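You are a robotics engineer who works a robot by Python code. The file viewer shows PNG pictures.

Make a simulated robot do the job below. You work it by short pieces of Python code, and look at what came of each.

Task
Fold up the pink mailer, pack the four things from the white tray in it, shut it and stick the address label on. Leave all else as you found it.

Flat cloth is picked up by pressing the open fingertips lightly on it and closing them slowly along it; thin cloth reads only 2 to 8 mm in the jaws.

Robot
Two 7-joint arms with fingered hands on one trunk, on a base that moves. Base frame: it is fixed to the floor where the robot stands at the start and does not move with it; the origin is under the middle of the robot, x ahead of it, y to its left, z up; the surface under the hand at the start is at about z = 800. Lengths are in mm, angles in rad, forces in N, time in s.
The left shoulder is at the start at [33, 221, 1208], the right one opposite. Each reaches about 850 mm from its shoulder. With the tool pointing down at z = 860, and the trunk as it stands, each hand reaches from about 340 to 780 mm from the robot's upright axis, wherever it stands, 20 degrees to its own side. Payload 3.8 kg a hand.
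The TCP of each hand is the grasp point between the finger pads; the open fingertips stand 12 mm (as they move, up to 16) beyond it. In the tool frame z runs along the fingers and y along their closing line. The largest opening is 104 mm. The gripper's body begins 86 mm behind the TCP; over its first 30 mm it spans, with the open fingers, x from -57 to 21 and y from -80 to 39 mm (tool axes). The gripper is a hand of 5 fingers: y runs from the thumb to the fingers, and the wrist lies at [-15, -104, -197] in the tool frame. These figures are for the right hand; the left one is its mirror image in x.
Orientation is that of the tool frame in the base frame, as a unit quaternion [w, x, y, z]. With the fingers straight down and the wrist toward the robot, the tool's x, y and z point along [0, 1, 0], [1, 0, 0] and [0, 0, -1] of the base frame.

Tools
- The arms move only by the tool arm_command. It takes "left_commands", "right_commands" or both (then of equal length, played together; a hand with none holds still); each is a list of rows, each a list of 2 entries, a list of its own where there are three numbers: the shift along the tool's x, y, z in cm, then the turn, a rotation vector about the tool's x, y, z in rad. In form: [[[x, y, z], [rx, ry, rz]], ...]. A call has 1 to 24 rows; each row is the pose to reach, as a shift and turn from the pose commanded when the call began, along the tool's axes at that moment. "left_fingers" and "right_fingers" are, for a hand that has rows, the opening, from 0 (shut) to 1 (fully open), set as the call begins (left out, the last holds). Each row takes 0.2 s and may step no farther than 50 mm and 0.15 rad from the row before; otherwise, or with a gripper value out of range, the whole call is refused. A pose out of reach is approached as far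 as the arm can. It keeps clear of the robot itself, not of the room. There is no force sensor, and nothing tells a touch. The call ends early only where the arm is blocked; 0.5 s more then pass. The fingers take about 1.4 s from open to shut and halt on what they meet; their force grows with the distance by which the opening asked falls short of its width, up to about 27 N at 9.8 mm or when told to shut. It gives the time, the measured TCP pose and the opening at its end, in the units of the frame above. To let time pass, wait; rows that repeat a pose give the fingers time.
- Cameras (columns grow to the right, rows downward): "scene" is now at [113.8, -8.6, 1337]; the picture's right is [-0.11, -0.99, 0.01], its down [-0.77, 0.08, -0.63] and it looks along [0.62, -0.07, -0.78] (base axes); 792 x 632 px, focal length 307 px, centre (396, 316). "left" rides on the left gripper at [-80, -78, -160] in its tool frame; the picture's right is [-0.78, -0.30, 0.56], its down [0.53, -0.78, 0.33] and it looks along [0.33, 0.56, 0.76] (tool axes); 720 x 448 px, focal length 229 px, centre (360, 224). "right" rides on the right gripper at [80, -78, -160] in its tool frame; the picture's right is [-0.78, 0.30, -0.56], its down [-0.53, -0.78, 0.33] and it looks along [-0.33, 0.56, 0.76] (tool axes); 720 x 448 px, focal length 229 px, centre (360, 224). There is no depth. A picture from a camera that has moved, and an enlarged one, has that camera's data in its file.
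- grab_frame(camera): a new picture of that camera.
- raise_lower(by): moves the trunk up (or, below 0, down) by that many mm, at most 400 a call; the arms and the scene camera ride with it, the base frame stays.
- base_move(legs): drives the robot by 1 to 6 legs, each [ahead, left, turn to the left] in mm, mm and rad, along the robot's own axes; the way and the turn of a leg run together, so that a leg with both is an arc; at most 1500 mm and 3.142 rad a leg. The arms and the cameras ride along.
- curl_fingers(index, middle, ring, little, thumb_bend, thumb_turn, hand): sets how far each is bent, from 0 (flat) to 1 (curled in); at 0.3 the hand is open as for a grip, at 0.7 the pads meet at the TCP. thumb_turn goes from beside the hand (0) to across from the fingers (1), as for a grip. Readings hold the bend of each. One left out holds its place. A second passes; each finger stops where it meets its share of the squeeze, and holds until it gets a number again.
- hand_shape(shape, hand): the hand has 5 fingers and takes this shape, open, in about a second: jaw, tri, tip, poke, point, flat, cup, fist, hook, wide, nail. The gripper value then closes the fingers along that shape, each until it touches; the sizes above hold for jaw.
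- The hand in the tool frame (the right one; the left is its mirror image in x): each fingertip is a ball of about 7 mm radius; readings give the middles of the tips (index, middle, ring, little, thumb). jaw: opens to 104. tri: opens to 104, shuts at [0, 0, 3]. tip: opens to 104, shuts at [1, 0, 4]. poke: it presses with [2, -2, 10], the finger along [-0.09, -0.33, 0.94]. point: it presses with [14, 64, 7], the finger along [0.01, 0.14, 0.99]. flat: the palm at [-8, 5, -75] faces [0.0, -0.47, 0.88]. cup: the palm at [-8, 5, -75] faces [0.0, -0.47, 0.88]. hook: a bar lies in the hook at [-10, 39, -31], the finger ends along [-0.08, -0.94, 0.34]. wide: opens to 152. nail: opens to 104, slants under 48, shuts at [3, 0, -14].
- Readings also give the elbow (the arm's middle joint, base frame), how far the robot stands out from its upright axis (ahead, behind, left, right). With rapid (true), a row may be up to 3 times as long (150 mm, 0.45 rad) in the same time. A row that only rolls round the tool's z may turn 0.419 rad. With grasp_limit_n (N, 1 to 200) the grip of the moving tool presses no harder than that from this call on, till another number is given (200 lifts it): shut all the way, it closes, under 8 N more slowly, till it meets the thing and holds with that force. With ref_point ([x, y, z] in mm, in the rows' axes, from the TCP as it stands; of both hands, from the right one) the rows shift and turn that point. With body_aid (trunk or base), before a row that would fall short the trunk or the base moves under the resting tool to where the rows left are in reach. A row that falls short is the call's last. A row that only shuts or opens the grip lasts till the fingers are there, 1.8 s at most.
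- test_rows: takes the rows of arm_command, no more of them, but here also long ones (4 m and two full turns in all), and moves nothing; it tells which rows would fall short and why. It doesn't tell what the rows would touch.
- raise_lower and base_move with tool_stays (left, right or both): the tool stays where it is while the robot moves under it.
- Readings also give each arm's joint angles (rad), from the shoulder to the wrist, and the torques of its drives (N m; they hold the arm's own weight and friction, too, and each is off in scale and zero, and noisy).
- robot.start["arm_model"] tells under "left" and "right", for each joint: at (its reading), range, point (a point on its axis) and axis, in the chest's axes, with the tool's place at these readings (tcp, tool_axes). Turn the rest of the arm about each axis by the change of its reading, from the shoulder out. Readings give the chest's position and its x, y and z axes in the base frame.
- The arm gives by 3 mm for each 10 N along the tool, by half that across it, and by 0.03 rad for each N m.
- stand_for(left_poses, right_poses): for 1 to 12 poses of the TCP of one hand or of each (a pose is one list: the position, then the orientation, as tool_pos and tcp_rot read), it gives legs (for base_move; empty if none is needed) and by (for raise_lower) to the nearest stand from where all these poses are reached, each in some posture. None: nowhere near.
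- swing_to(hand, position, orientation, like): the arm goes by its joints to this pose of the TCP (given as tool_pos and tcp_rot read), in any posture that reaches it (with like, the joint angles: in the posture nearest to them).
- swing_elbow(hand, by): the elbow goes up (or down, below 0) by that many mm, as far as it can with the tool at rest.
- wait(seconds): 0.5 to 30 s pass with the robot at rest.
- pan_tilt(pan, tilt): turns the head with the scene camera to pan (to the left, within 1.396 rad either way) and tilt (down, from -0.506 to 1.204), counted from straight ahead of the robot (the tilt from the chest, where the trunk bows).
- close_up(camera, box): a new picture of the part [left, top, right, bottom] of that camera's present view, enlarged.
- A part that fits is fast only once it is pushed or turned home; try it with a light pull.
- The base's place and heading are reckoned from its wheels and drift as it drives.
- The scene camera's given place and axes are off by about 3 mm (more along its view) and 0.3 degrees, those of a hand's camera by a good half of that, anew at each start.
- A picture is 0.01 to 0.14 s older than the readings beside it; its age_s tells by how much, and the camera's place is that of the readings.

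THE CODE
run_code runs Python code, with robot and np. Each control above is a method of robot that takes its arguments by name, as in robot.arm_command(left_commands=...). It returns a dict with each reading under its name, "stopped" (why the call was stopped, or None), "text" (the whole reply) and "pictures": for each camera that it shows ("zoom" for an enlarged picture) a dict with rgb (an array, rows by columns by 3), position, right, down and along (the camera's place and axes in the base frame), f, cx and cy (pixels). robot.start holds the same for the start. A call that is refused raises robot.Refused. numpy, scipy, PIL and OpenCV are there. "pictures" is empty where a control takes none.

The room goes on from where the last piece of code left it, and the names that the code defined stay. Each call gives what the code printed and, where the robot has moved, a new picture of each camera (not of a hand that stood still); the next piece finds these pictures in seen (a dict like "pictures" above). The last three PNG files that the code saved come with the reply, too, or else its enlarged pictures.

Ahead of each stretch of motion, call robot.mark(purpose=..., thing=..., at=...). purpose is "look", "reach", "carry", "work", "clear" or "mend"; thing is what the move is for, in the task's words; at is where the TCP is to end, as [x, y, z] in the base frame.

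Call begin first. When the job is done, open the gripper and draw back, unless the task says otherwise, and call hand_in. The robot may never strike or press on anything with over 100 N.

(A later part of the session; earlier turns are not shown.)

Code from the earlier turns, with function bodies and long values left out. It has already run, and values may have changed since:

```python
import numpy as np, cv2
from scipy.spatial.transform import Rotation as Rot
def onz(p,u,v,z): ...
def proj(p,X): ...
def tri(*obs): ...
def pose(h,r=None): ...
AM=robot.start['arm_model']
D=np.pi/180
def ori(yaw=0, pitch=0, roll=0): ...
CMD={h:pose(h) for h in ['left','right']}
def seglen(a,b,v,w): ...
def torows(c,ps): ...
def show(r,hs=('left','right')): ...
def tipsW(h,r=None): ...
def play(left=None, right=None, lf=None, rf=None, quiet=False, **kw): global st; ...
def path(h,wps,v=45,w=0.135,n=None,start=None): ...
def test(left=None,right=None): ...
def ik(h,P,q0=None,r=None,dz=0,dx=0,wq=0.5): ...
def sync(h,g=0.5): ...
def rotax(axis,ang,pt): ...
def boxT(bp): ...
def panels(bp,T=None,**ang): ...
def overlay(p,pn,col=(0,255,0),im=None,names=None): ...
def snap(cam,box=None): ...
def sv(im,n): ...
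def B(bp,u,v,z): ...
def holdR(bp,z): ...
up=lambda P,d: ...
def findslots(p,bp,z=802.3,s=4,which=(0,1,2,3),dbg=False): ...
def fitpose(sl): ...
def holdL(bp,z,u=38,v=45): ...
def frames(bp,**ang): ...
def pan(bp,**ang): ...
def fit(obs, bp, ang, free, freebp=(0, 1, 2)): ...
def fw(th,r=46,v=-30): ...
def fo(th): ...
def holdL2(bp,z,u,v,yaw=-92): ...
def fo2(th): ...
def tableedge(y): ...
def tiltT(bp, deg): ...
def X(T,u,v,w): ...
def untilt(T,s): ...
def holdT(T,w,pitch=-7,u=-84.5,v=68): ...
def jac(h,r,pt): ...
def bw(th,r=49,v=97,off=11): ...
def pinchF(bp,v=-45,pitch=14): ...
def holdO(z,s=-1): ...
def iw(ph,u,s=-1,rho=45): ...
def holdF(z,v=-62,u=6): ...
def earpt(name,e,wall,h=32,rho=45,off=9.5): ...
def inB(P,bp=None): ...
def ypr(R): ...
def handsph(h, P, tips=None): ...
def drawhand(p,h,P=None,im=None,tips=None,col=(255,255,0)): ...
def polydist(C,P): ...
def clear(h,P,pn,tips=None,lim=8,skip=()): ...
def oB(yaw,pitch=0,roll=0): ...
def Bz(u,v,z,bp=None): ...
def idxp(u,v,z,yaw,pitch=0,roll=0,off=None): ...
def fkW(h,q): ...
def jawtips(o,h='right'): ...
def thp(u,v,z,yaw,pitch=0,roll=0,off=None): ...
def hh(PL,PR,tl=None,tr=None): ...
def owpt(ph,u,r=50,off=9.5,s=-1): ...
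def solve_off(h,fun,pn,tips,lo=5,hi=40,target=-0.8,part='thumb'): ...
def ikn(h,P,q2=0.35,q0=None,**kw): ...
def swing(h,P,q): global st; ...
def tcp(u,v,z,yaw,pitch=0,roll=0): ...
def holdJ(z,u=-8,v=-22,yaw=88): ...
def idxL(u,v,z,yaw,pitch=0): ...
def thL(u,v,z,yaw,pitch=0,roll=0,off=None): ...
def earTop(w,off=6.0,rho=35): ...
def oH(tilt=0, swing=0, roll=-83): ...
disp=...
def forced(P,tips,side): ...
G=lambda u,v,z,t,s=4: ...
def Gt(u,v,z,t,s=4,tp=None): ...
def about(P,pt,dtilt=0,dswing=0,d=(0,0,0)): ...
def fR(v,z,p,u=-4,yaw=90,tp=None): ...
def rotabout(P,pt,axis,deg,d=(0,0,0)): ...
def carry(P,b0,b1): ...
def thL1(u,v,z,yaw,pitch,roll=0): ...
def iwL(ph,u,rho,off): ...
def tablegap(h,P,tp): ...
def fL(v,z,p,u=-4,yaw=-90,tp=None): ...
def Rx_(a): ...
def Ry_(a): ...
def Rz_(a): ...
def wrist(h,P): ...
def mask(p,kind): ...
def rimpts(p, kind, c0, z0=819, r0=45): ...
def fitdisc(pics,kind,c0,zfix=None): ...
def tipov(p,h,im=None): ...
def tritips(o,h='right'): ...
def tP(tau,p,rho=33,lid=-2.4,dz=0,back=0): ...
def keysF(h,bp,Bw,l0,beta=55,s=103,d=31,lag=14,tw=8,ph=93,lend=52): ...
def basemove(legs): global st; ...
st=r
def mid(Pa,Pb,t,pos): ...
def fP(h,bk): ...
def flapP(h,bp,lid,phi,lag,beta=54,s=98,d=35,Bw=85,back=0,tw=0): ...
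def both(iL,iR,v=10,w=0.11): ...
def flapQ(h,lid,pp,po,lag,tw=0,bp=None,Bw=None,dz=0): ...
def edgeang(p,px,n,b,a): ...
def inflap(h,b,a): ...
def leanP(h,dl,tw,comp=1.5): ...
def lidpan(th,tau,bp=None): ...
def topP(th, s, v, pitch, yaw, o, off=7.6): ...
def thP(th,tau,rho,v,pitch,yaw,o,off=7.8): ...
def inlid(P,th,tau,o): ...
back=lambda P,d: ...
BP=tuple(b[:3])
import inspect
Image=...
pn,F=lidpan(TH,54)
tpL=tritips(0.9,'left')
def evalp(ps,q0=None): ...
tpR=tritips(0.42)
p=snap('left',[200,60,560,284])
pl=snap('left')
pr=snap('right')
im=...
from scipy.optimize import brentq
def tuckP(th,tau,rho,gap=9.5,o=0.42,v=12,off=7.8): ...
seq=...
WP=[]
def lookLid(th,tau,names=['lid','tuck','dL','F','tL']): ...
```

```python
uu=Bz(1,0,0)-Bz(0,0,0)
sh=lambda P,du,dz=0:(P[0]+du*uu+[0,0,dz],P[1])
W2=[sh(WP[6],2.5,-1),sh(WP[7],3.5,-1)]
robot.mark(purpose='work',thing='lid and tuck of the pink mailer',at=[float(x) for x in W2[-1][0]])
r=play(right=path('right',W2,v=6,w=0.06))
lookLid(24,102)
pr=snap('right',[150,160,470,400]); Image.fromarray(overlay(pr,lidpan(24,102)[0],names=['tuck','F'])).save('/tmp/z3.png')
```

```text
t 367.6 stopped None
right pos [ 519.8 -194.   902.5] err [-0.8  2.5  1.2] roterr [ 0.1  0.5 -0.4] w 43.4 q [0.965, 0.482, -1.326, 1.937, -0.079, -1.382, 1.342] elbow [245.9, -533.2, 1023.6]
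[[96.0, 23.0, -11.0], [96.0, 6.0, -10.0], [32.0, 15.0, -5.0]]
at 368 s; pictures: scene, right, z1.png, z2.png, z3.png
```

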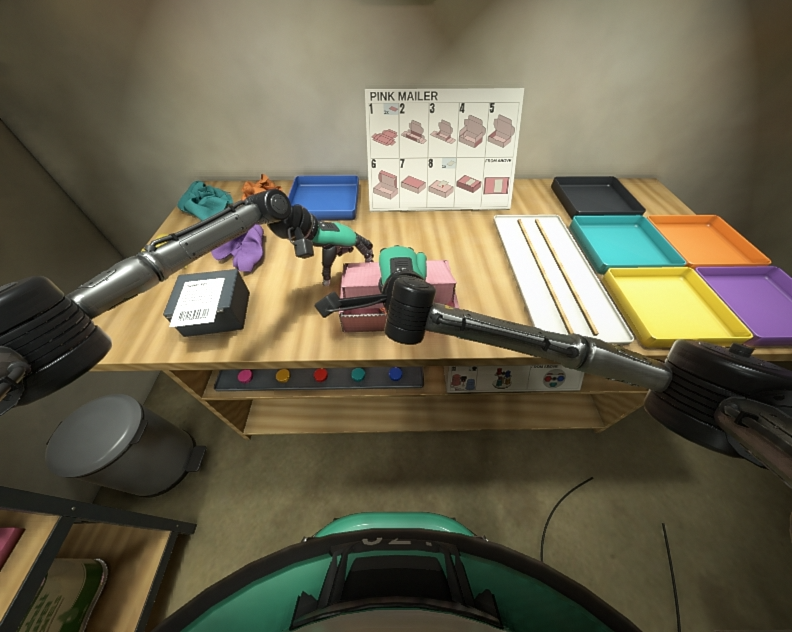

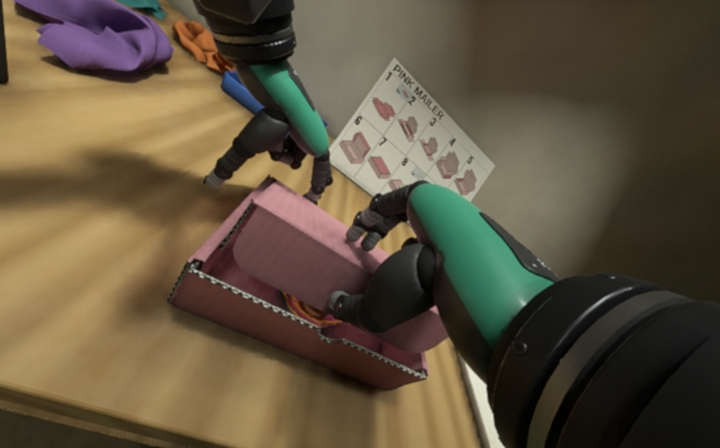

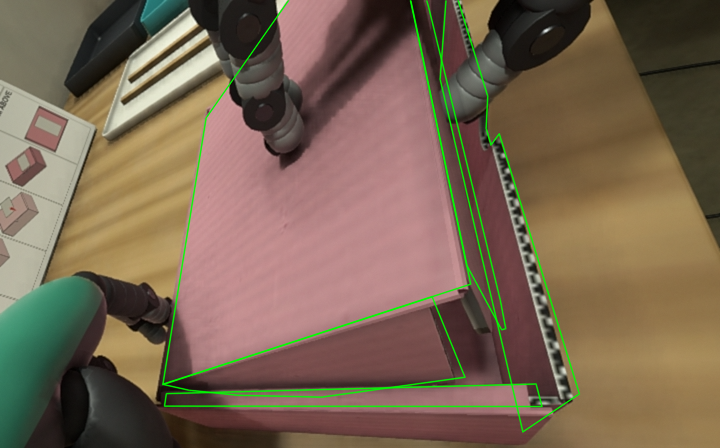

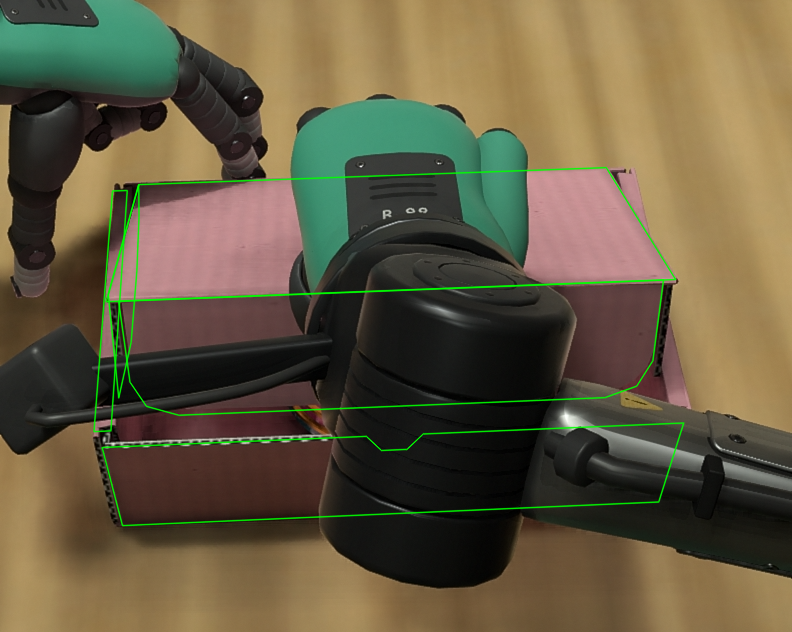

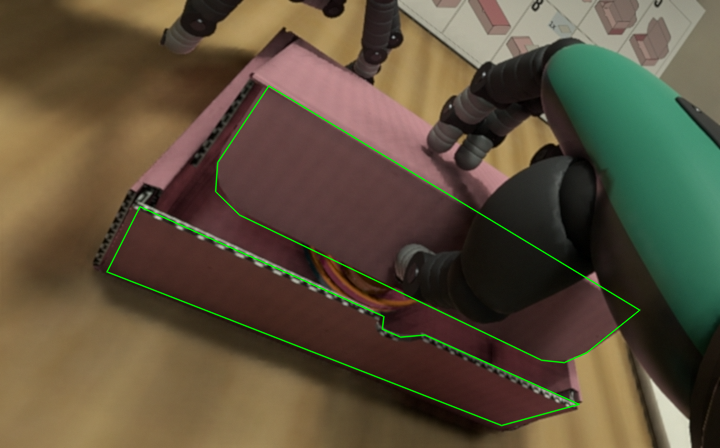

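```python
W3=[sh(WP[8],3.5,-1),sh(WP[9],3,-1)]
print(inlid(W3[-1],18.5,101,0.42))
seq2=[(17,24,97),(15,15,97.5),(12,6,98),(8,-2,98.5),(4,-8,99),(0,-11,99),(-1.5,-11,99)]
W4=[topP(th,s,12,pt,0,0.42) for th,pt,s in seq2]
for P,(th,tau) in zip(W3+W4,[(21,105),(18.5,104),(17,92),(15,91),(12,90),(8,89),(4,87),(0,85),(-1.5,85)]):
    pn_=lidpan(th,tau)[0]
    print(th,inB(P[0]).round(1),inlid(P,th,tau,0.42),'tip',inB(pn_['tuck'][3]).round(0),clear('right',P,pn_,tpR,lim=7),hh(CMD['left'],P,tpL,tpR))
test(right=W3+W4)
```

```text
[[96.0, 21.0, -10.0], [96.0, 3.0, -9.0], [34.0, 12.0, -5.0]]
21 [[-40.6  12.   92.9]] [[95.0, 21.0, -10.0], [94.0, 3.0, -10.0], [33.0, 12.0, -6.0]] tip [[-62. -83.  55.]] {'lid': ('middleT', 1.3), 'tuck': ('thumbT', -2.8)} ('index', 'index', 79.2)
18.5 [[-43.   12.   88.1]] [[96.0, 21.0, -10.0], [96.0, 3.0, -9.0], [33.0, 12.0, -6.0]] tip [[-63. -83.  50.]] {'F': ('thumbT', 5.8), 'lid': ('middleT', 1.0), 'tuck': ('thumbT', -2.3)} ('index', 'index', 82.1)
17 [[-46.9  11.8  87.4]] [[97.0, 21.0, -8.0], [97.0, 3.0, -7.0], [30.0, 12.0, -6.0]] tip [[-73. -83.  48.]] {'F': ('thumbT', 5.3), 'lid': ('middleT', -1.0), 'tuck': ('thumbT', -2.6)} ('index', 'index', 83.2)
15 [[-49.5  11.7  88.8]] [[98.0, 21.0, -8.0], [97.0, 3.0, -7.0], [20.0, 12.0, -12.0]] tip [[-74. -83.  43.]] {'lid': ('middleT', -1.0), 'tuck': ('thumbT', 3.6)} ('index', 'index', 81.3)
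12 [[-51.8  11.8  88.6]] [[98.0, 21.0, -8.0], [98.0, 3.0, -7.0], [9.0, 12.0, -17.0]] tip [[-74. -83.  36.]] {'lid': ('middleT', -1.0)} ('cam', 'cam', 71.8)
8 [[-53.7  11.8  86. ]] [[99.0, 21.0, -8.0], [98.0, 3.0, -7.0], [-2.0, 12.0, -20.0]] tip [[-73. -83.  26.]] {'lid': ('middleT', -1.0)} ('cam', 'cam', 59.4)
4 [[-54.8  11.7  82.3]] [[99.0, 21.0, -8.0], [99.0, 3.0, -7.0], [-12.0, 12.0, -21.0]] tip [[-72. -83.  16.]] {'lid': ('middleT', -1.0)} ('cam', 'cam', 49.7)
0 [[-55.1  11.7  76.8]] [[99.0, 21.0, -8.0], [99.0, 3.0, -7.0], [-18.0, 12.0, -21.0]] tip [[-70. -83.   6.]] {'lid': ('middleT', -1.0)} ('cam', 'cam', 42.8)
-1.5 [[-55.2  11.7  74.2]] [[99.0, 21.0, -8.0], [99.0, 3.0, -7.0], [-20.0, 12.0, -21.0]] tip [[-69. -83.   3.]] {'lid': ('middleT', -1.0)} ('cam', 'cam', 41.3)
every row is in reach
right fingertips at the last pose, as now bent (base frame): [[532.0, -186.0, 867.0], [533.0, -204.0, 867.0], [510.0, -221.0, 932.0], [510.0, -232.0, 938.0], [475.0, -198.0, 879.0]]
at 368 s; pictures: scene
```

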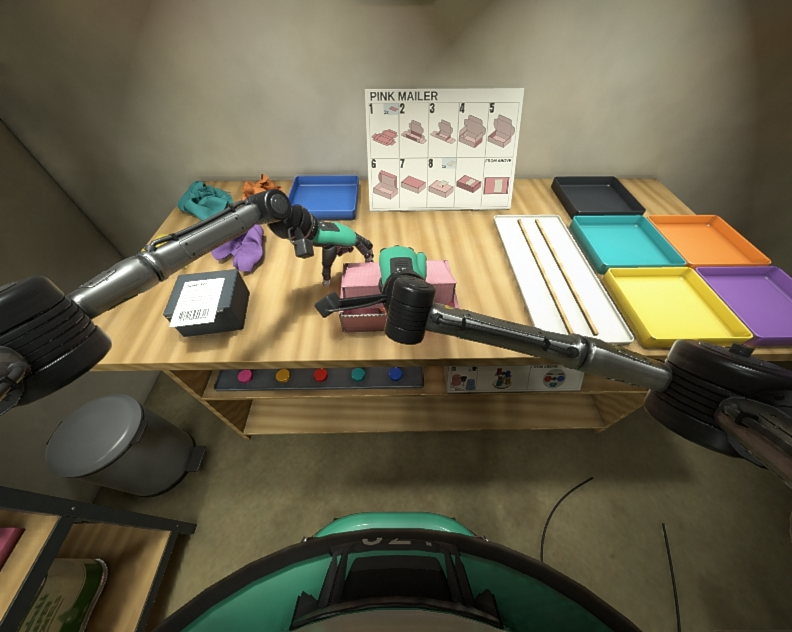

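```python
seq2=[(17,24,97),(15,15,97.5),(12,6,98),(8,-2,98.5),(4,-6,99),(0,-8,99)]
W4=[topP(th,s,12,pt,0,0.42) for th,pt,s in seq2]
robot.mark(purpose='work',thing='lid of the pink mailer (shut it)',at=[float(x) for x in W4[-1][0]])
r=play(right=path('right',W3+W4,v=7,w=0.08))
lookLid(0,88)
pr=snap('right',[150,160,470,400]); Image.fromarray(overlay(pr,lidpan(0,88)[0],names=['lid','F'])).save('/tmp/z3.png')
print(st['right_fingertips'],st['right_bend'])
```

```text
t 370.4 stopped None
right pos [ 505.5 -195.7  878.5] err [1.7 2.  0.8] roterr [ 0.3 -0.1 -0.5] w 43.2 q [1.054, 0.36, -1.161, 1.681, 0.567, -1.525, 1.061] elbow [274.0, -501.8, 1041.3]
[[97.0, 22.0, -9.0], [97.0, 5.0, -8.0], [-17.0, 14.0, -19.0]]
[[9.3, 28.6, 3.4], [-9.4, 27.3, 3.9], [-25.6, -7.3, -55.2], [-36.3, -8.4, -61.1], [0.2, -29.7, 4.0]] [0.53, 0.55, 0.95, 0.96, 0.52, 1.0]
at 370 s; pictures: scene, right, z1.png, z2.png, z3.png
```

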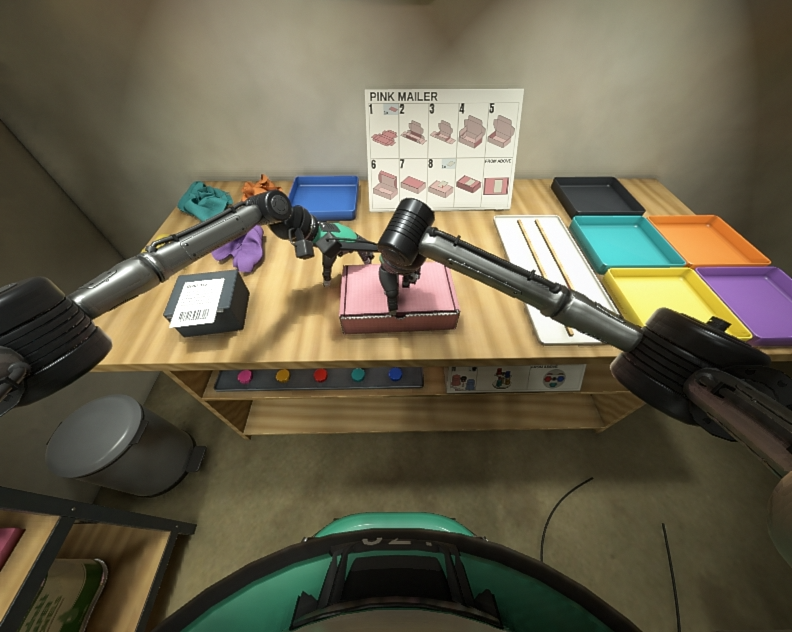

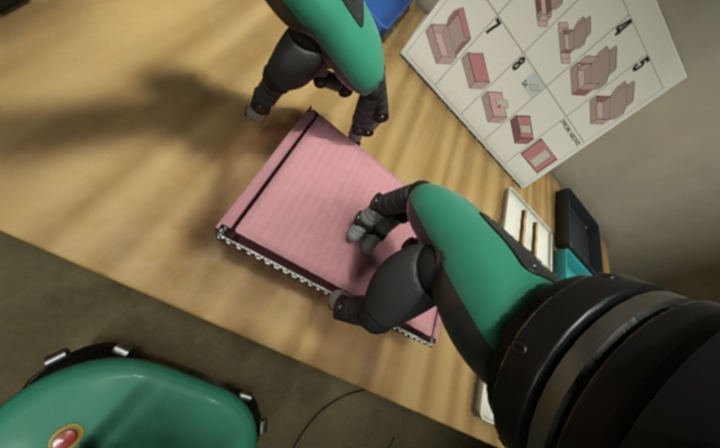

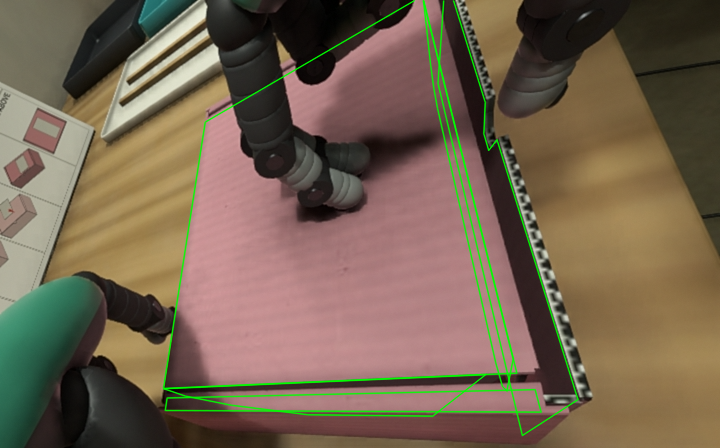

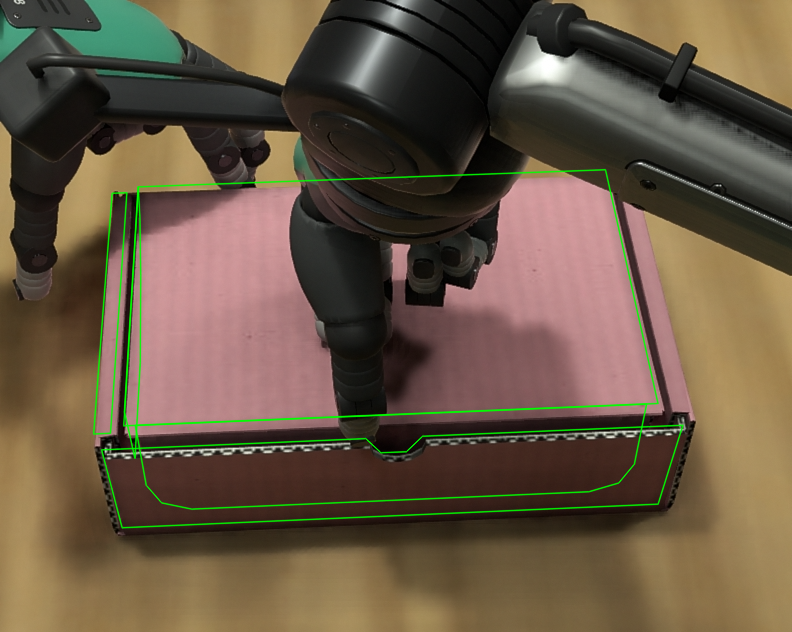

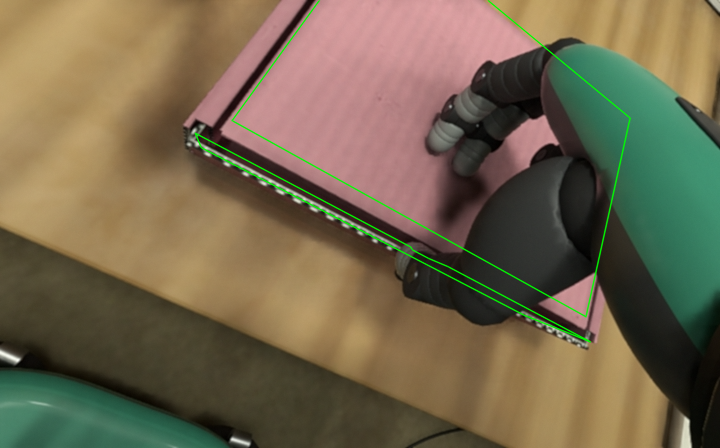

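```python
print(st['text'][:600])
P0=CMD['right']
robot.mark(purpose='work',thing='lid of the pink mailer (press home)',at=[float(x) for x in up(P0,-3)[0]])
r=play(right=[up(P0,-1.5),up(P0,-3),up(P0,-3)])
print(r['text'][:300]); print(st['right_fingertips'],st['right_joint torques'])
pl=snap('left',[300,0,720,300]); Image.fromarray(pl['rgb']).save('/tmp/z1.png')
```

```text
time_s: 370.4
left_tool_pos: [619.4, -98.3, 843.3]
left_tcp_rot: [0.033, 0.964, 0.265, 0.013]
left_gripper_width: 96.0
left_shape: tri
left_bend: [0.34, 0.34, 0.95, 0.96, 0.33, 0.98]
left_fingertips: [[-7.6, 51.5, 4.6], [9.7, 53.9, 3.9], [25.4, -7.1, -55.4], [36.5, -8.0, -62.5], [-0.1, -55.2, 2.5]]
left_joint angles: [1.194, 0.539, -1.229, 1.098, 1.611, -0.862, -0.707]
left_joint torques: [20.65, 0.41, 5.86, 3.36, 0.55, 0.26, 0.03]
left_elbow: [274.2, 146.3, 1079.9]
right_tool_pos: [505.5, -195.7, 878.5]
right_tcp_rot: [-0.049, 0.689, 0.721, -0.048]
right_gripper_width: 43.2
right_shape: tri
r
t 371.2 stopped None
right pos [ 504.3 -196.   875.9] err [0.5 1.7 1.2] roterr [ 0.3 -0.1 -0.5] w 42.8 q [1.049, 0.361, -1.162, 1.679, 0.564, -1.518, 1.061] elbow [270.1, -500.3, 1039.9]
time_s: 371.2
left_tool_pos: [619.1, -97.8, 843.1]
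left_tcp_rot: [0.033, 0.964, 0.265, 0.013]
left_gripper_width: 94.2
left_shape: tri
left_bend: [0.34, 0.34, 0.95, 0.96, 0.33, 0.98]
left_fingertips: [[-7.9, 53.1, 3.7], [9.7, 53.9, 3.9], [25.4, -7.1, -55.4], [36.5, -8.0, -62.5], [0.0, -53.7, 3.3]]
l
[[9.1, 28.7, 5.2], [-9.5, 29.3, 3.5], [-25.6, -7.3, -55.2], [-36.3, -8.4, -61.1], [0.2, -29.7, 4.0]] [9.48, -0.16, 4.53, 3.36, 0.05, -0.12, -0.1]
at 371 s; pictures: scene, z1.png
```

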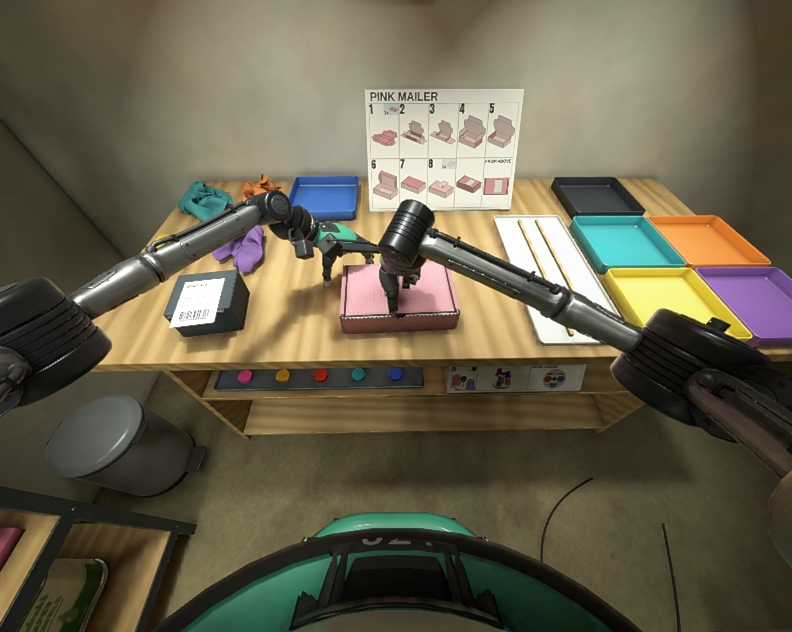

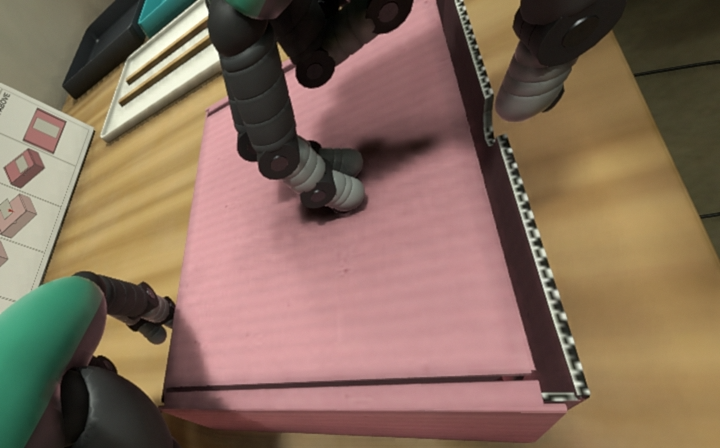

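```python
P1=up(P0,32)
robot.mark(purpose='clear',thing='lid of the pink mailer',at=[float(x) for x in P1[0]])
r=play(right=[up(P0,0),up(P0,4),up(P0,11),up(P0,21),P1])
pl=snap('left',[300,0,720,300]); Image.fromarray(pl['rgb']).save('/tmp/z1.png')
ps=snap('scene',[320,235,480,345]); Image.fromarray(ps['rgb']).save('/tmp/z2.png')
```

```text
t 372.7 stopped None
right pos [ 505.3 -196.7  910.3] err [1.5 1.  0.6] roterr [ 0.2  0.3 -0.4] w 43.9 q [1.089, 0.354, -1.122, 1.709, 0.604, -1.593, 1.049] elbow [276.9, -498.8, 1047.6]
at 373 s; pictures: scene, right, z1.png, z2.png
```

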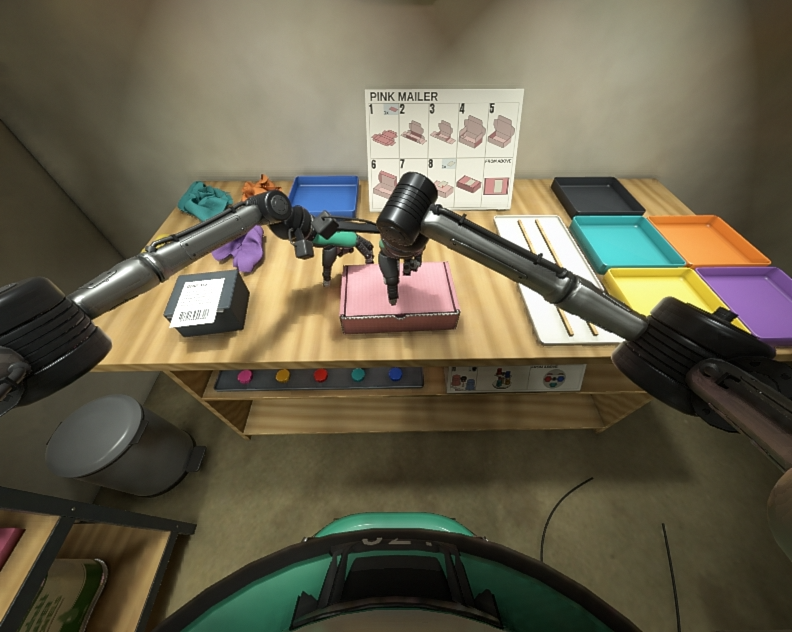

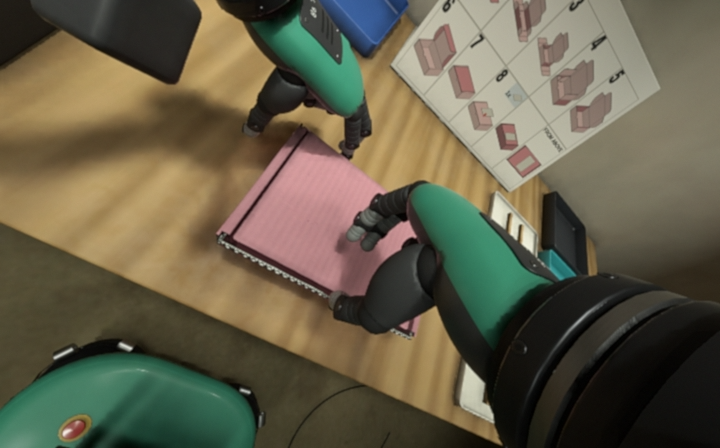

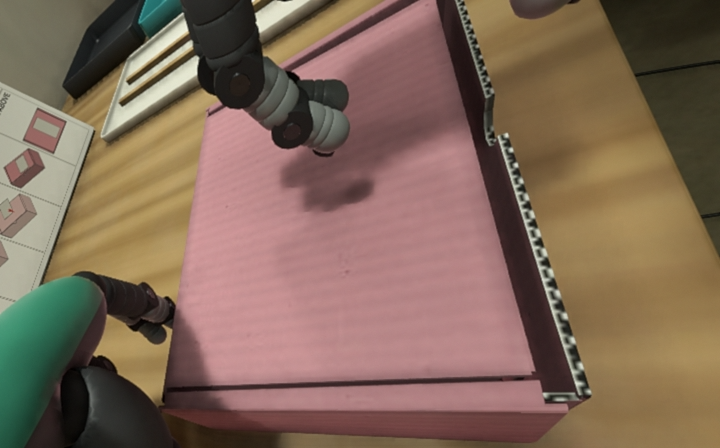

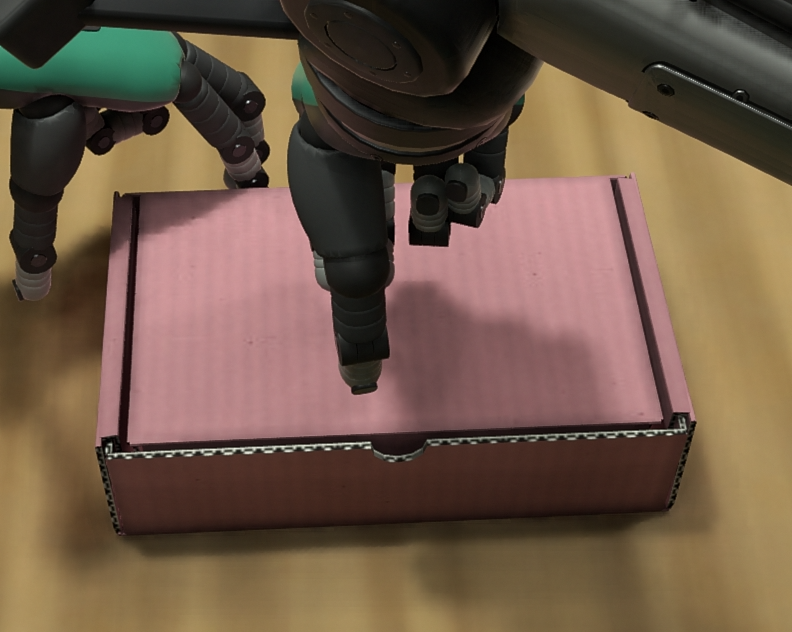

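```python
p1=snap('scene',[420,150,525,215]); Image.fromarray(p1['rgb']).save('/tmp/z1.png')
p2=snap('scene',[150,255,265,345]); Image.fromarray(p2['rgb']).save('/tmp/z2.png')
p3=snap('right',[470,80,600,200]); Image.fromarray(p3['rgb']).save('/tmp/z3.png')
print({k:np.round(v,0).tolist() for k,v in disp.items()})
```

```text
{'top': [[601.0, 137.0, 870.0], [493.0, 118.0, 870.0], [476.0, 233.0, 870.0], [579.0, 251.0, 870.0]], 'label': [[572.0, 152.0, 870.0], [458.0, 133.0, 870.0], [446.0, 209.0, 870.0], [560.0, 228.0, 870.0]], 'side': [[601.0, 137.0, 870.0], [493.0, 118.0, 870.0], [493.0, 118.0, 800.0], [601.0, 137.0, 800.0]], 'front': [[476.0, 233.0, 870.0], [493.0, 118.0, 870.0], [493.0, 118.0, 800.0], [476.0, 233.0, 800.0]]}
at 373 s; pictures: z1.png, z2.png, z3.png
```

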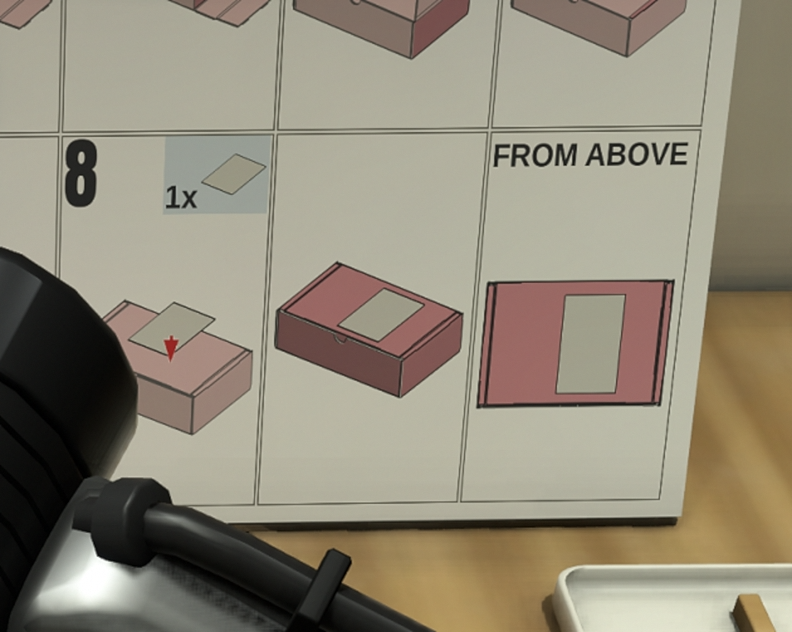

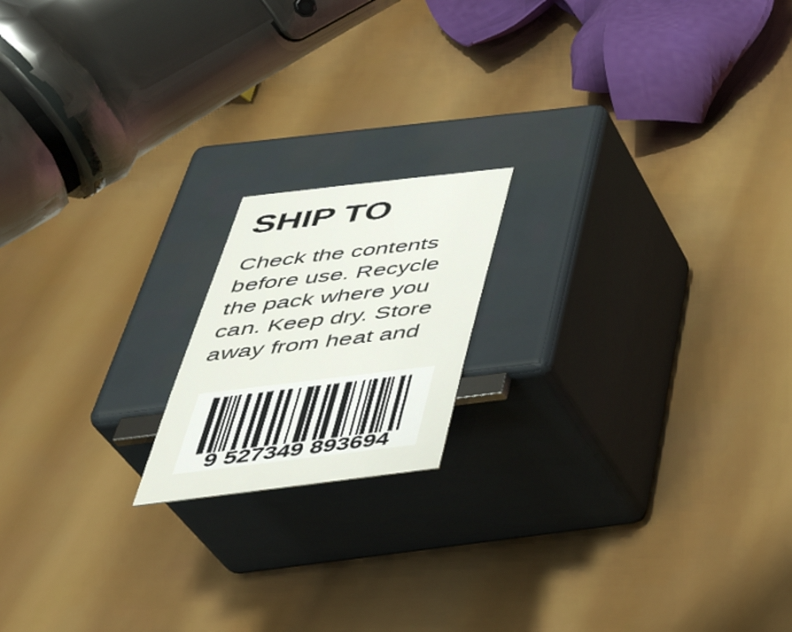

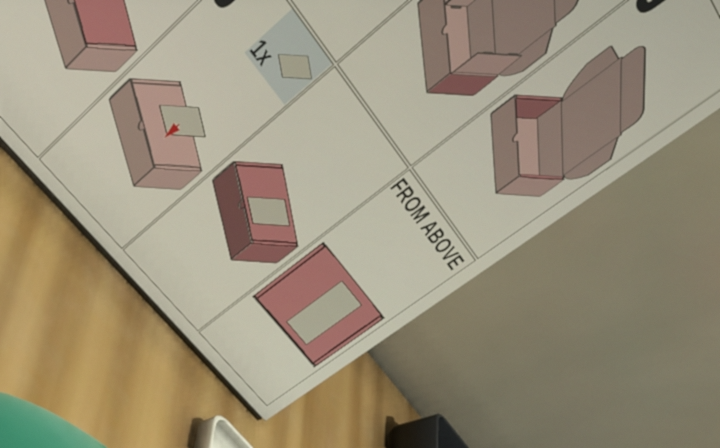

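```python
def oH(psi,dl,roll):
    # tool z forward at heading psi, tilted down by dl; roll 0: fingers on top, 180: thumb on top
    return ori(psi,90-dl)@Rot.from_euler('z',roll*D).as_matrix()
rng=np.random.default_rng(0)
rgL=np.array(AM['left']['range'])
def allik(h,P,n=14,**kw):
    rg=np.array(AM[h]['range']); out=[]
    for i in range(n):
        q0=rng.uniform(rg[:,0]*0.8,rg[:,1]*0.8); q0[:4]=[0.3,0.4,-0.3,1.8]+rng.normal(0,0.3,4)
        q,e,pts=ik(h,P,q0=q0,wq=0.05,**kw)
        if e<1: out.append((float(np.minimum(q-rg[:,0],rg[:,1]-q).min()),q,pts))
    return out
for roll in (0,180):
  for psi in (-15,10,35):
    Pp=(np.array([464,173,870.]),oH(psi,4,roll)); Pl=(Bz(-42,-19,105),oH(psi-6.5,25,roll))
    for nm,P in (('pick',Pp),('place',Pl)):
        o=sorted(allik('left',P),key=lambda a:-a[0])
        print(roll,psi,nm,[(round(a[0],2),a[1].round(2).tolist()) for a in ([x for x in o if x[1][5]<0][:1]+[x for x in o if x[1][5]>0][:1])])
```

```text
0 -15 pick [(0.26, [0.19, -0.14, 0.96, 1.34, 2.08, -1.41, -2.04]), (0.86, [-0.18, 0.7, -0.13, 1.34, 0.44, 1.15, 0.3])]
0 -15 place [(0.73, [0.26, 0.4, -0.86, 1.78, -1.59, -0.53, 1.92]), (0.71, [0.16, 0.31, -0.74, 1.78, 1.43, 0.42, -1.2])]
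0 10 pick [(0.38, [0.16, 1.02, -0.97, 1.53, -1.7, -1.5, 2.62]), (0.91, [-0.24, 0.59, -0.18, 1.53, 0.84, 1.09, -0.32])]
0 10 place [(0.62, [0.67, 0.31, -1.4, 1.65, -1.18, -1.39, 1.71]), (0.62, [0.39, 0.22, -1.09, 1.65, 1.71, 1.14, -1.5])]
0 35 pick [(0.65, [-0.17, 0.31, -0.15, 1.54, -2.2, -1.16, 2.36]), (0.66, [-0.09, 0.54, -0.41, 1.54, 1.23, 1.35, -0.89])]
0 35 place [(0.33, [0.56, -0.07, -1.21, 1.28, -1.36, -1.66, 1.6]), (0.0, [0.13, -0.4, -0.62, 1.28, 1.03, 1.18, -1.46])]
180 -15 pick [(0.44, [0.26, 1.68, -0.89, 2.07, -0.07, -0.22, -1.61]), (0.44, [-0.4, 0.62, 0.36, 2.07, -2.2, 0.85, -0.3])]
180 -15 place [(0.69, [1.32, 0.46, -1.51, 1.82, 0.83, -1.29, -2.09]), (0.08, [0.7, 0.21, -0.86, 1.82, -2.78, 1.62, 0.57])]
180 10 pick [(0.32, [0.39, 1.5, -0.97, 2.2, 0.06, -0.82, -1.54])]
180 10 place [(0.34, [1.06, 0.22, -1.25, 1.69, 0.51, -1.66, -1.85]), (0.52, [1.39, 0.27, -1.58, 1.69, -2.34, 1.49, 1.53])]
180 35 pick [(0.37, [0.23, 1.09, -0.66, 2.14, 0.03, -1.38, -1.58]), (0.14, [-0.1, -0.09, 0.14, 2.14, 2.72, 1.15, 0.44])]
180 35 place [(0.38, [1.45, 0.06, -1.63, 1.43, 0.9, -1.62, -1.25]), (0.25, [1.23, 0.05, -1.39, 1.43, -2.51, 1.76, 1.75])]
at 373 s; pictures: none, as the robot has not moved
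```

```python
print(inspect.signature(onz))
c=np.array([[513,167],[440,468],[133,505],[243,197]],float)
LB=np.array([onz(p2,x,870.5) if 1 else 0 for x in c]) if len(inspect.signature(onz).parameters)==3 else None
print(LB.round(1), np.linalg.norm(np.roll(LB,-1,0)-LB,axis=1).round(1))
for nm,x in (('barR front',(508,393)),('barL front',(112,441)),('barR back',(503,373)),('top FR',(550,370)),('top FL',(92,416))): print(nm,onz(p2,x,870).round(1))
ax=(LB[0]+LB[3]-LB[1]-LB[2]); ax/=np.linalg.norm(ax); print('yaw',np.degrees(np.arctan2(ax[1],ax[0])))
E=(LB[1]+LB[2])/2; print(E)
for nm,x in (('barR front',(508,393)),('barL front',(112,441)),('top FR',(550,370)),('top FL',(92,416))): print(nm,((onz(p2,x,870)-E)@ax).round(1))
for psi in (0,10):
    for q2 in (0.5,0.8,1.1):
        q,e,pts=ikn('left',(E+12*ax,oH(psi,4,180)),q2=q2,q0=np.array([0.2,q2,-0.4,2.1,0,-1,-1.5])); print(psi,q2,q.round(2),round(e,1),pts[3].round(0))
```

```text
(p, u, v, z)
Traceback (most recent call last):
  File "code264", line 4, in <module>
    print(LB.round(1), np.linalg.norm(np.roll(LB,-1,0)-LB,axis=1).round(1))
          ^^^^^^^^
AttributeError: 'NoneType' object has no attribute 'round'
at 373 s; pictures: none, as the robot has not moved
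```

```python
LB=np.array([onz(p2,x[0],x[1],870.5) for x in c])
print(LB.round(1), np.linalg.norm(np.roll(LB,-1,0)-LB,axis=1).round(1))
ax=(LB[0]+LB[3]-LB[1]-LB[2]); ax/=np.linalg.norm(ax); print('yaw',np.degrees(np.arctan2(ax[1],ax[0])))
E=(LB[1]+LB[2])/2; print(E)
for nm,x in (('barR front',(508,393)),('barL front',(112,441)),('top FR',(550,370)),('top FL',(92,416))): print(nm,onz(p2,*x,870).round(1),((onz(p2,*x,870)-E)@ax).round(1))
for psi in (0,10):
    for q2 in (0.5,0.8,1.1):
        q,e,pts=ikn('left',(E+12*ax,oH(psi,4,180)),q2=q2,q0=np.array([0.2,q2,-0.4,2.1,0,-1,-1.5])); print(psi,q2,q.round(2),round(e,1),pts[3].round(0))
```

```text
[[572.6 151.5 870.5]
 [459.  131.7 870.5]
 [446.9 208.  870.5]
 [560.1 227.3 870.5]] [115.3  77.3 114.9  76.8]
yaw 9.761590807927169
[452.95240991 169.85013566 870.5       ]
barR front [485.3 122.9 870. ] 23.9
barL front [468.7 224.  870. ] 24.6
top FR [493.5 114.1 870. ] 30.5
top FL [477.3 233.4 870. ] 34.8
0 0.5 [ 0.93  1.58 -1.54  2.17  0.03 -0.58 -1.6 ] 0.0 [  53.  313. 1175.]
0 0.8 [ 0.92  1.58 -1.52  2.17  0.03 -0.58 -1.6 ] 0.0 [  53.  313. 1175.]
0 1.1 [ 0.88  1.58 -1.48  2.17  0.03 -0.58 -1.6 ] 0.0 [  53.  313. 1175.]
10 0.5 [-0.32  0.5   0.16  2.2   0.22 -0.97 -2.73] 0.0 [-43. 165. 947.]
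10 0.8 [-0.37  0.8   0.07  2.2   0.2  -0.91 -2.4 ] 0.0 [-30. 231. 997.]
10 1.1 [-0.37  1.1  -0.04  2.2   0.16 -0.87 -2.05] 0.0 [-1.000e+00  2.800e+02  1.059e+03]
at 373 s; pictures: none, as the robot has not moved
```

```python
BP=(BP[0]-2.5,BP[1],BP[2])
pnC=lidpan(-1,88)[0]
LY=9.76
Rg=oH(LY,3,180)
Ppre=(E-32*ax+[0,0,2],Rg)
cur=CMD['left']
print('angle',np.degrees(Rot.from_matrix(Rg@cur[1].T).magnitude()))
dpan={k:np.array(v) for k,v in disp.items()}
tp25=tritips(0.3,'left')
def rep(ps,tp,PR=None,tpr=None,q0=None):
    Q=evalp(ps,q0)
    for i,P in enumerate(ps):
        R_=(PR[min(i,len(PR)-1)] if PR else CMD['right'])
        print(i,P[0].round(0),Q[i+1].round(2),clear('left',P,{**pnC,**{'D'+k:v for k,v in dpan.items()}},tp,lim=20),tablegap('left',P,tp)[1],hh(P,R_,tp,tpr if tpr is not None else tpR)[2])
w0=(cur[0]+[4,4,35],cur[1])
wps=[w0,mid(cur,Ppre,0.2,[590,-40,950]),mid(cur,Ppre,0.55,[500,60,960]),mid(cur,Ppre,0.85,[425,140,915]),(Ppre[0]-12*ax+[0,0,6],Rg),Ppre]
pL=path('left',wps,v=35)
Rr=oB(80,0)
PRw=(Bz(42,-22,125),Rr)
pR=path('right',[PRw],v=35)
print(len(pL),len(pR))
rep(pL,tritips(0.6,'left'),pR)
q=st['right_joint angles']
for P in pR: q,e,pts=ik('right',P,q0=q)
print(q.round(2),e,pts[3])
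```

```text
angle 133.39148649268895
19 11
0 [623. -95. 878.] [ 1.25  0.56 -1.22  1.13  1.62 -0.92 -0.66] {'B': ('indexT', 9.4), 'lid': ('indexT', 9.4), 'oL': ('thumbT', 19.1), 'tL': ('thumbT', 19.1)} 65.1 61.0
1 [614. -80. 898.] [ 1.29  0.61 -1.24  1.22  1.58 -0.98 -0.68] {} 87.6 61.2
2 [605. -64. 919.] [ 1.33  0.67 -1.26  1.32  1.54 -1.04 -0.71] {} 104.6 55.4
3 [595. -49. 939.] [ 1.38  0.72 -1.27  1.4   1.5  -1.1  -0.75] {} 121.5 58.2
4 [583. -33. 951.] [ 1.41  0.77 -1.29  1.5   1.46 -1.15 -0.79] {} 130.0 65.3
5 [569. -16. 952.] [ 1.42  0.84 -1.31  1.6   1.41 -1.17 -0.84] {} 128.2 75.2
6 [554.  -0. 954.] [ 1.43  0.9  -1.34  1.7   1.36 -1.2  -0.89] {} 126.5 93.4
7 [539.  16. 956.] [ 1.43  0.97 -1.36  1.81  1.3  -1.21 -0.94] {} 124.9 116.7
8 [525.  32. 957.] [ 1.44  1.03 -1.38  1.91  1.24 -1.23 -1.  ] {} 123.5 141.2
9 [510.  49. 959.] [ 1.44  1.11 -1.4   2.01  1.18 -1.24 -1.06] {} 122.3 162.9
10 [496.  65. 957.] [ 1.43  1.18 -1.43  2.1   1.1  -1.23 -1.13] {} 118.4 187.6
11 [482.  80. 949.] [ 1.4   1.26 -1.46  2.19  0.99 -1.21 -1.19] {} 107.7 209.3
12 [467.  95. 940.] [ 1.37  1.34 -1.5   2.27  0.87 -1.18 -1.25] {} 97.0 233.7
13 [453. 110. 932.] [ 1.33  1.42 -1.55  2.34  0.74 -1.13 -1.31] {} 85.6 259.8
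14 [439. 125. 923.] [ 1.28  1.5  -1.6   2.39  0.58 -1.08 -1.36] {} 72.8 287.7
15 [425. 140. 915.] [ 1.23  1.59 -1.65  2.43  0.41 -1.01 -1.4 ] {} 61.0 315.9
16 [419. 149. 901.] [ 1.18  1.61 -1.71  2.42  0.21 -0.95 -1.41] {} 45.5 335.5
17 [413. 157. 887.] [ 1.12  1.63 -1.76  2.39  0.   -0.9  -1.4 ] {} 32.2 355.5
18 [421. 164. 872.] [ 1.1   1.6  -1.79  2.32 -0.11 -0.86 -1.38] {} 14.2 363.7
[ 1.26  0.24 -0.93  0.93  1.46 -1.34 -0.97] 0.000876813551801424 [ 305.15460363 -469.49722773 1093.40181643]
at 373 s; pictures: none, as the robot has not moved
```

```python
PRw=(Bz(42,-22,138),Rr)
wps=[w0,mid(cur,Ppre,0.2,[590,-40,950]),mid(cur,Ppre,0.55,[505,65,950]),mid(cur,Ppre,0.85,[435,145,910]),(Ppre[0]-6*ax+[0,0,10],Rg),Ppre]
pL=path('left',wps,v=35)
pR=path('right',[PRw],v=35)
print(min(hh(P,pR[min(i,len(pR)-1)],tritips(0.6,'left'),tpR)[2] for i,P in enumerate(pL)),[clear('left',P,{'D'+k:v for k,v in dpan.items()},tp25,lim=15) for P in pL[-6:]],tablegap('left',Ppre,tp25))
t=robot.test_rows(left_commands=torows(CMD['left'],pL),right_commands=torows(CMD['right'],pR+[pR[-1]]*(len(pL)-len(pR))))['text']; print(t[:300])
if 'every row is in reach' in t:
    robot.mark(purpose='reach',thing='address label',at=[float(x) for x in Ppre[0]])
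    r=play(left=pL[:2],right=pR[:2],quiet=True)
    r=play(left=pL[2:],right=pR[2:],lf=0.3)
    print(st['left_fingertips'])
    pl=snap('left'); Image.fromarray(cv2.resize(overlay(pl,{'l':LB}),None,fx=2,fy=2,interpolation=cv2.INTER_CUBIC)).save('/tmp/z1.png')
```

```text
55.2 [{}, {}, {}, {}, {}, {}] ('middle', 23.2)
every row is in reach
left fingertips at the last pose, as now bent (base frame): [[423.0, 175.0, 817.0], [426.0, 158.0, 817.0], [373.0, 133.0, 881.0], [369.0, 121.0, 882.0], [429.0, 167.0, 925.0]]
right fingertips at the last pose, as now bent (base frame): [[596.0, -196.0, 936.0], [614.0, -198.0, 
t 378.1 stopped None
left pos [424.1 167.  872.3] err [ 2.7  2.6 -0.2] roterr [-0.1 -0.3 -0.5] w 29.0 q [1.044, 1.602, -1.744, 2.313, -0.131, -0.84, -1.37] elbow [49.4, 313.1, 1176.8]
right pos [ 600.9 -226.6  939.8] err [ 0.4 -0.4 -0.5] roterr [ 0.   0.1 -0.4] w 43.9 q [1.285, 0.257, -0.951, 0.949, 1.48, -1.344, -0.939] elbow [309.4, -473.8, 1097.8]
[[-9.6, 22.5, 3.3], [8.4, 21.7, 4.2], [25.4, -7.1, -55.4], [36.5, -8.0, -62.5], [-0.3, -23.4, 3.9]]
at 378 s; pictures: scene, right, left, z1.png
```

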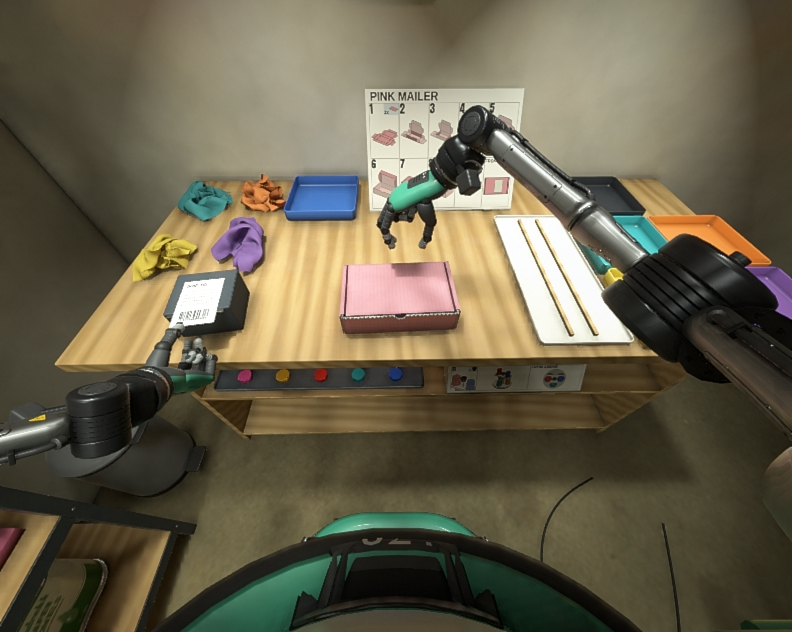

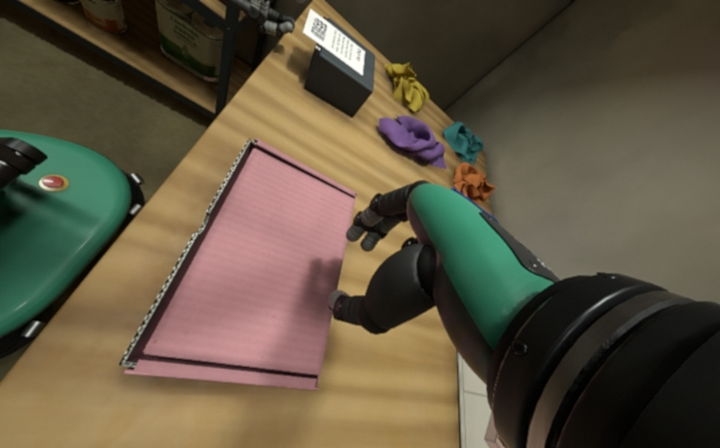

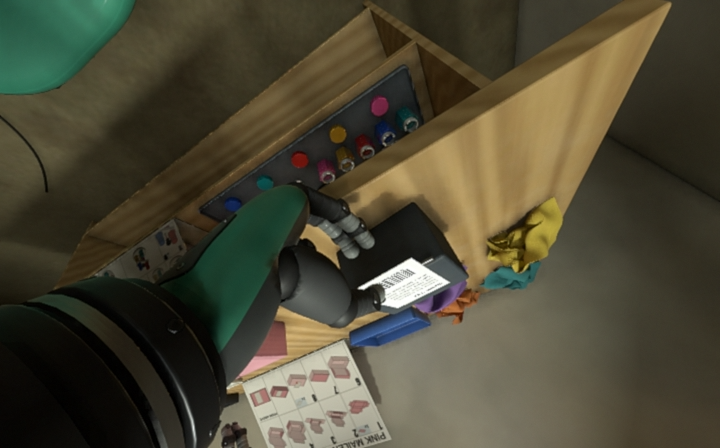

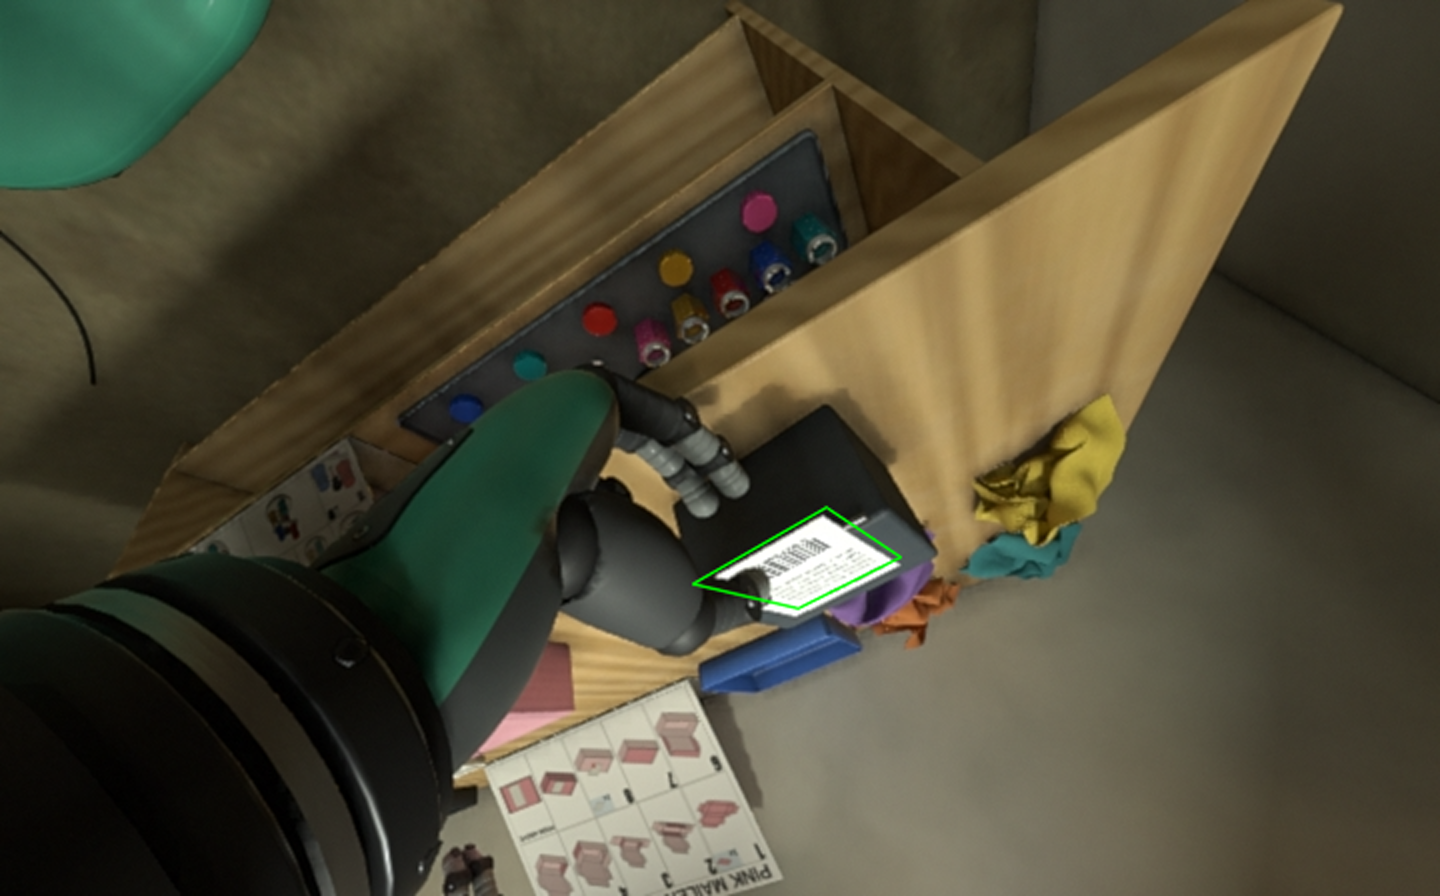

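```python
pz=snap('left',[330,220,480,320]); Image.fromarray(pz['rgb']).save('/tmp/z1.png')
pz2=snap('right',[280,0,400,90]); Image.fromarray(pz2['rgb']).save('/tmp/z2.png')
pz3=snap('scene',[150,265,260,375]); Image.fromarray(pz3['rgb']).save('/tmp/z3.png')
print(pz['rgb'].shape,pz2['rgb'].shape,pz3['rgb'].shape)
```

```text
(448, 720, 3) (448, 720, 3) (632, 792, 3)
at 378 s; pictures: z1.png, z2.png, z3.png
```

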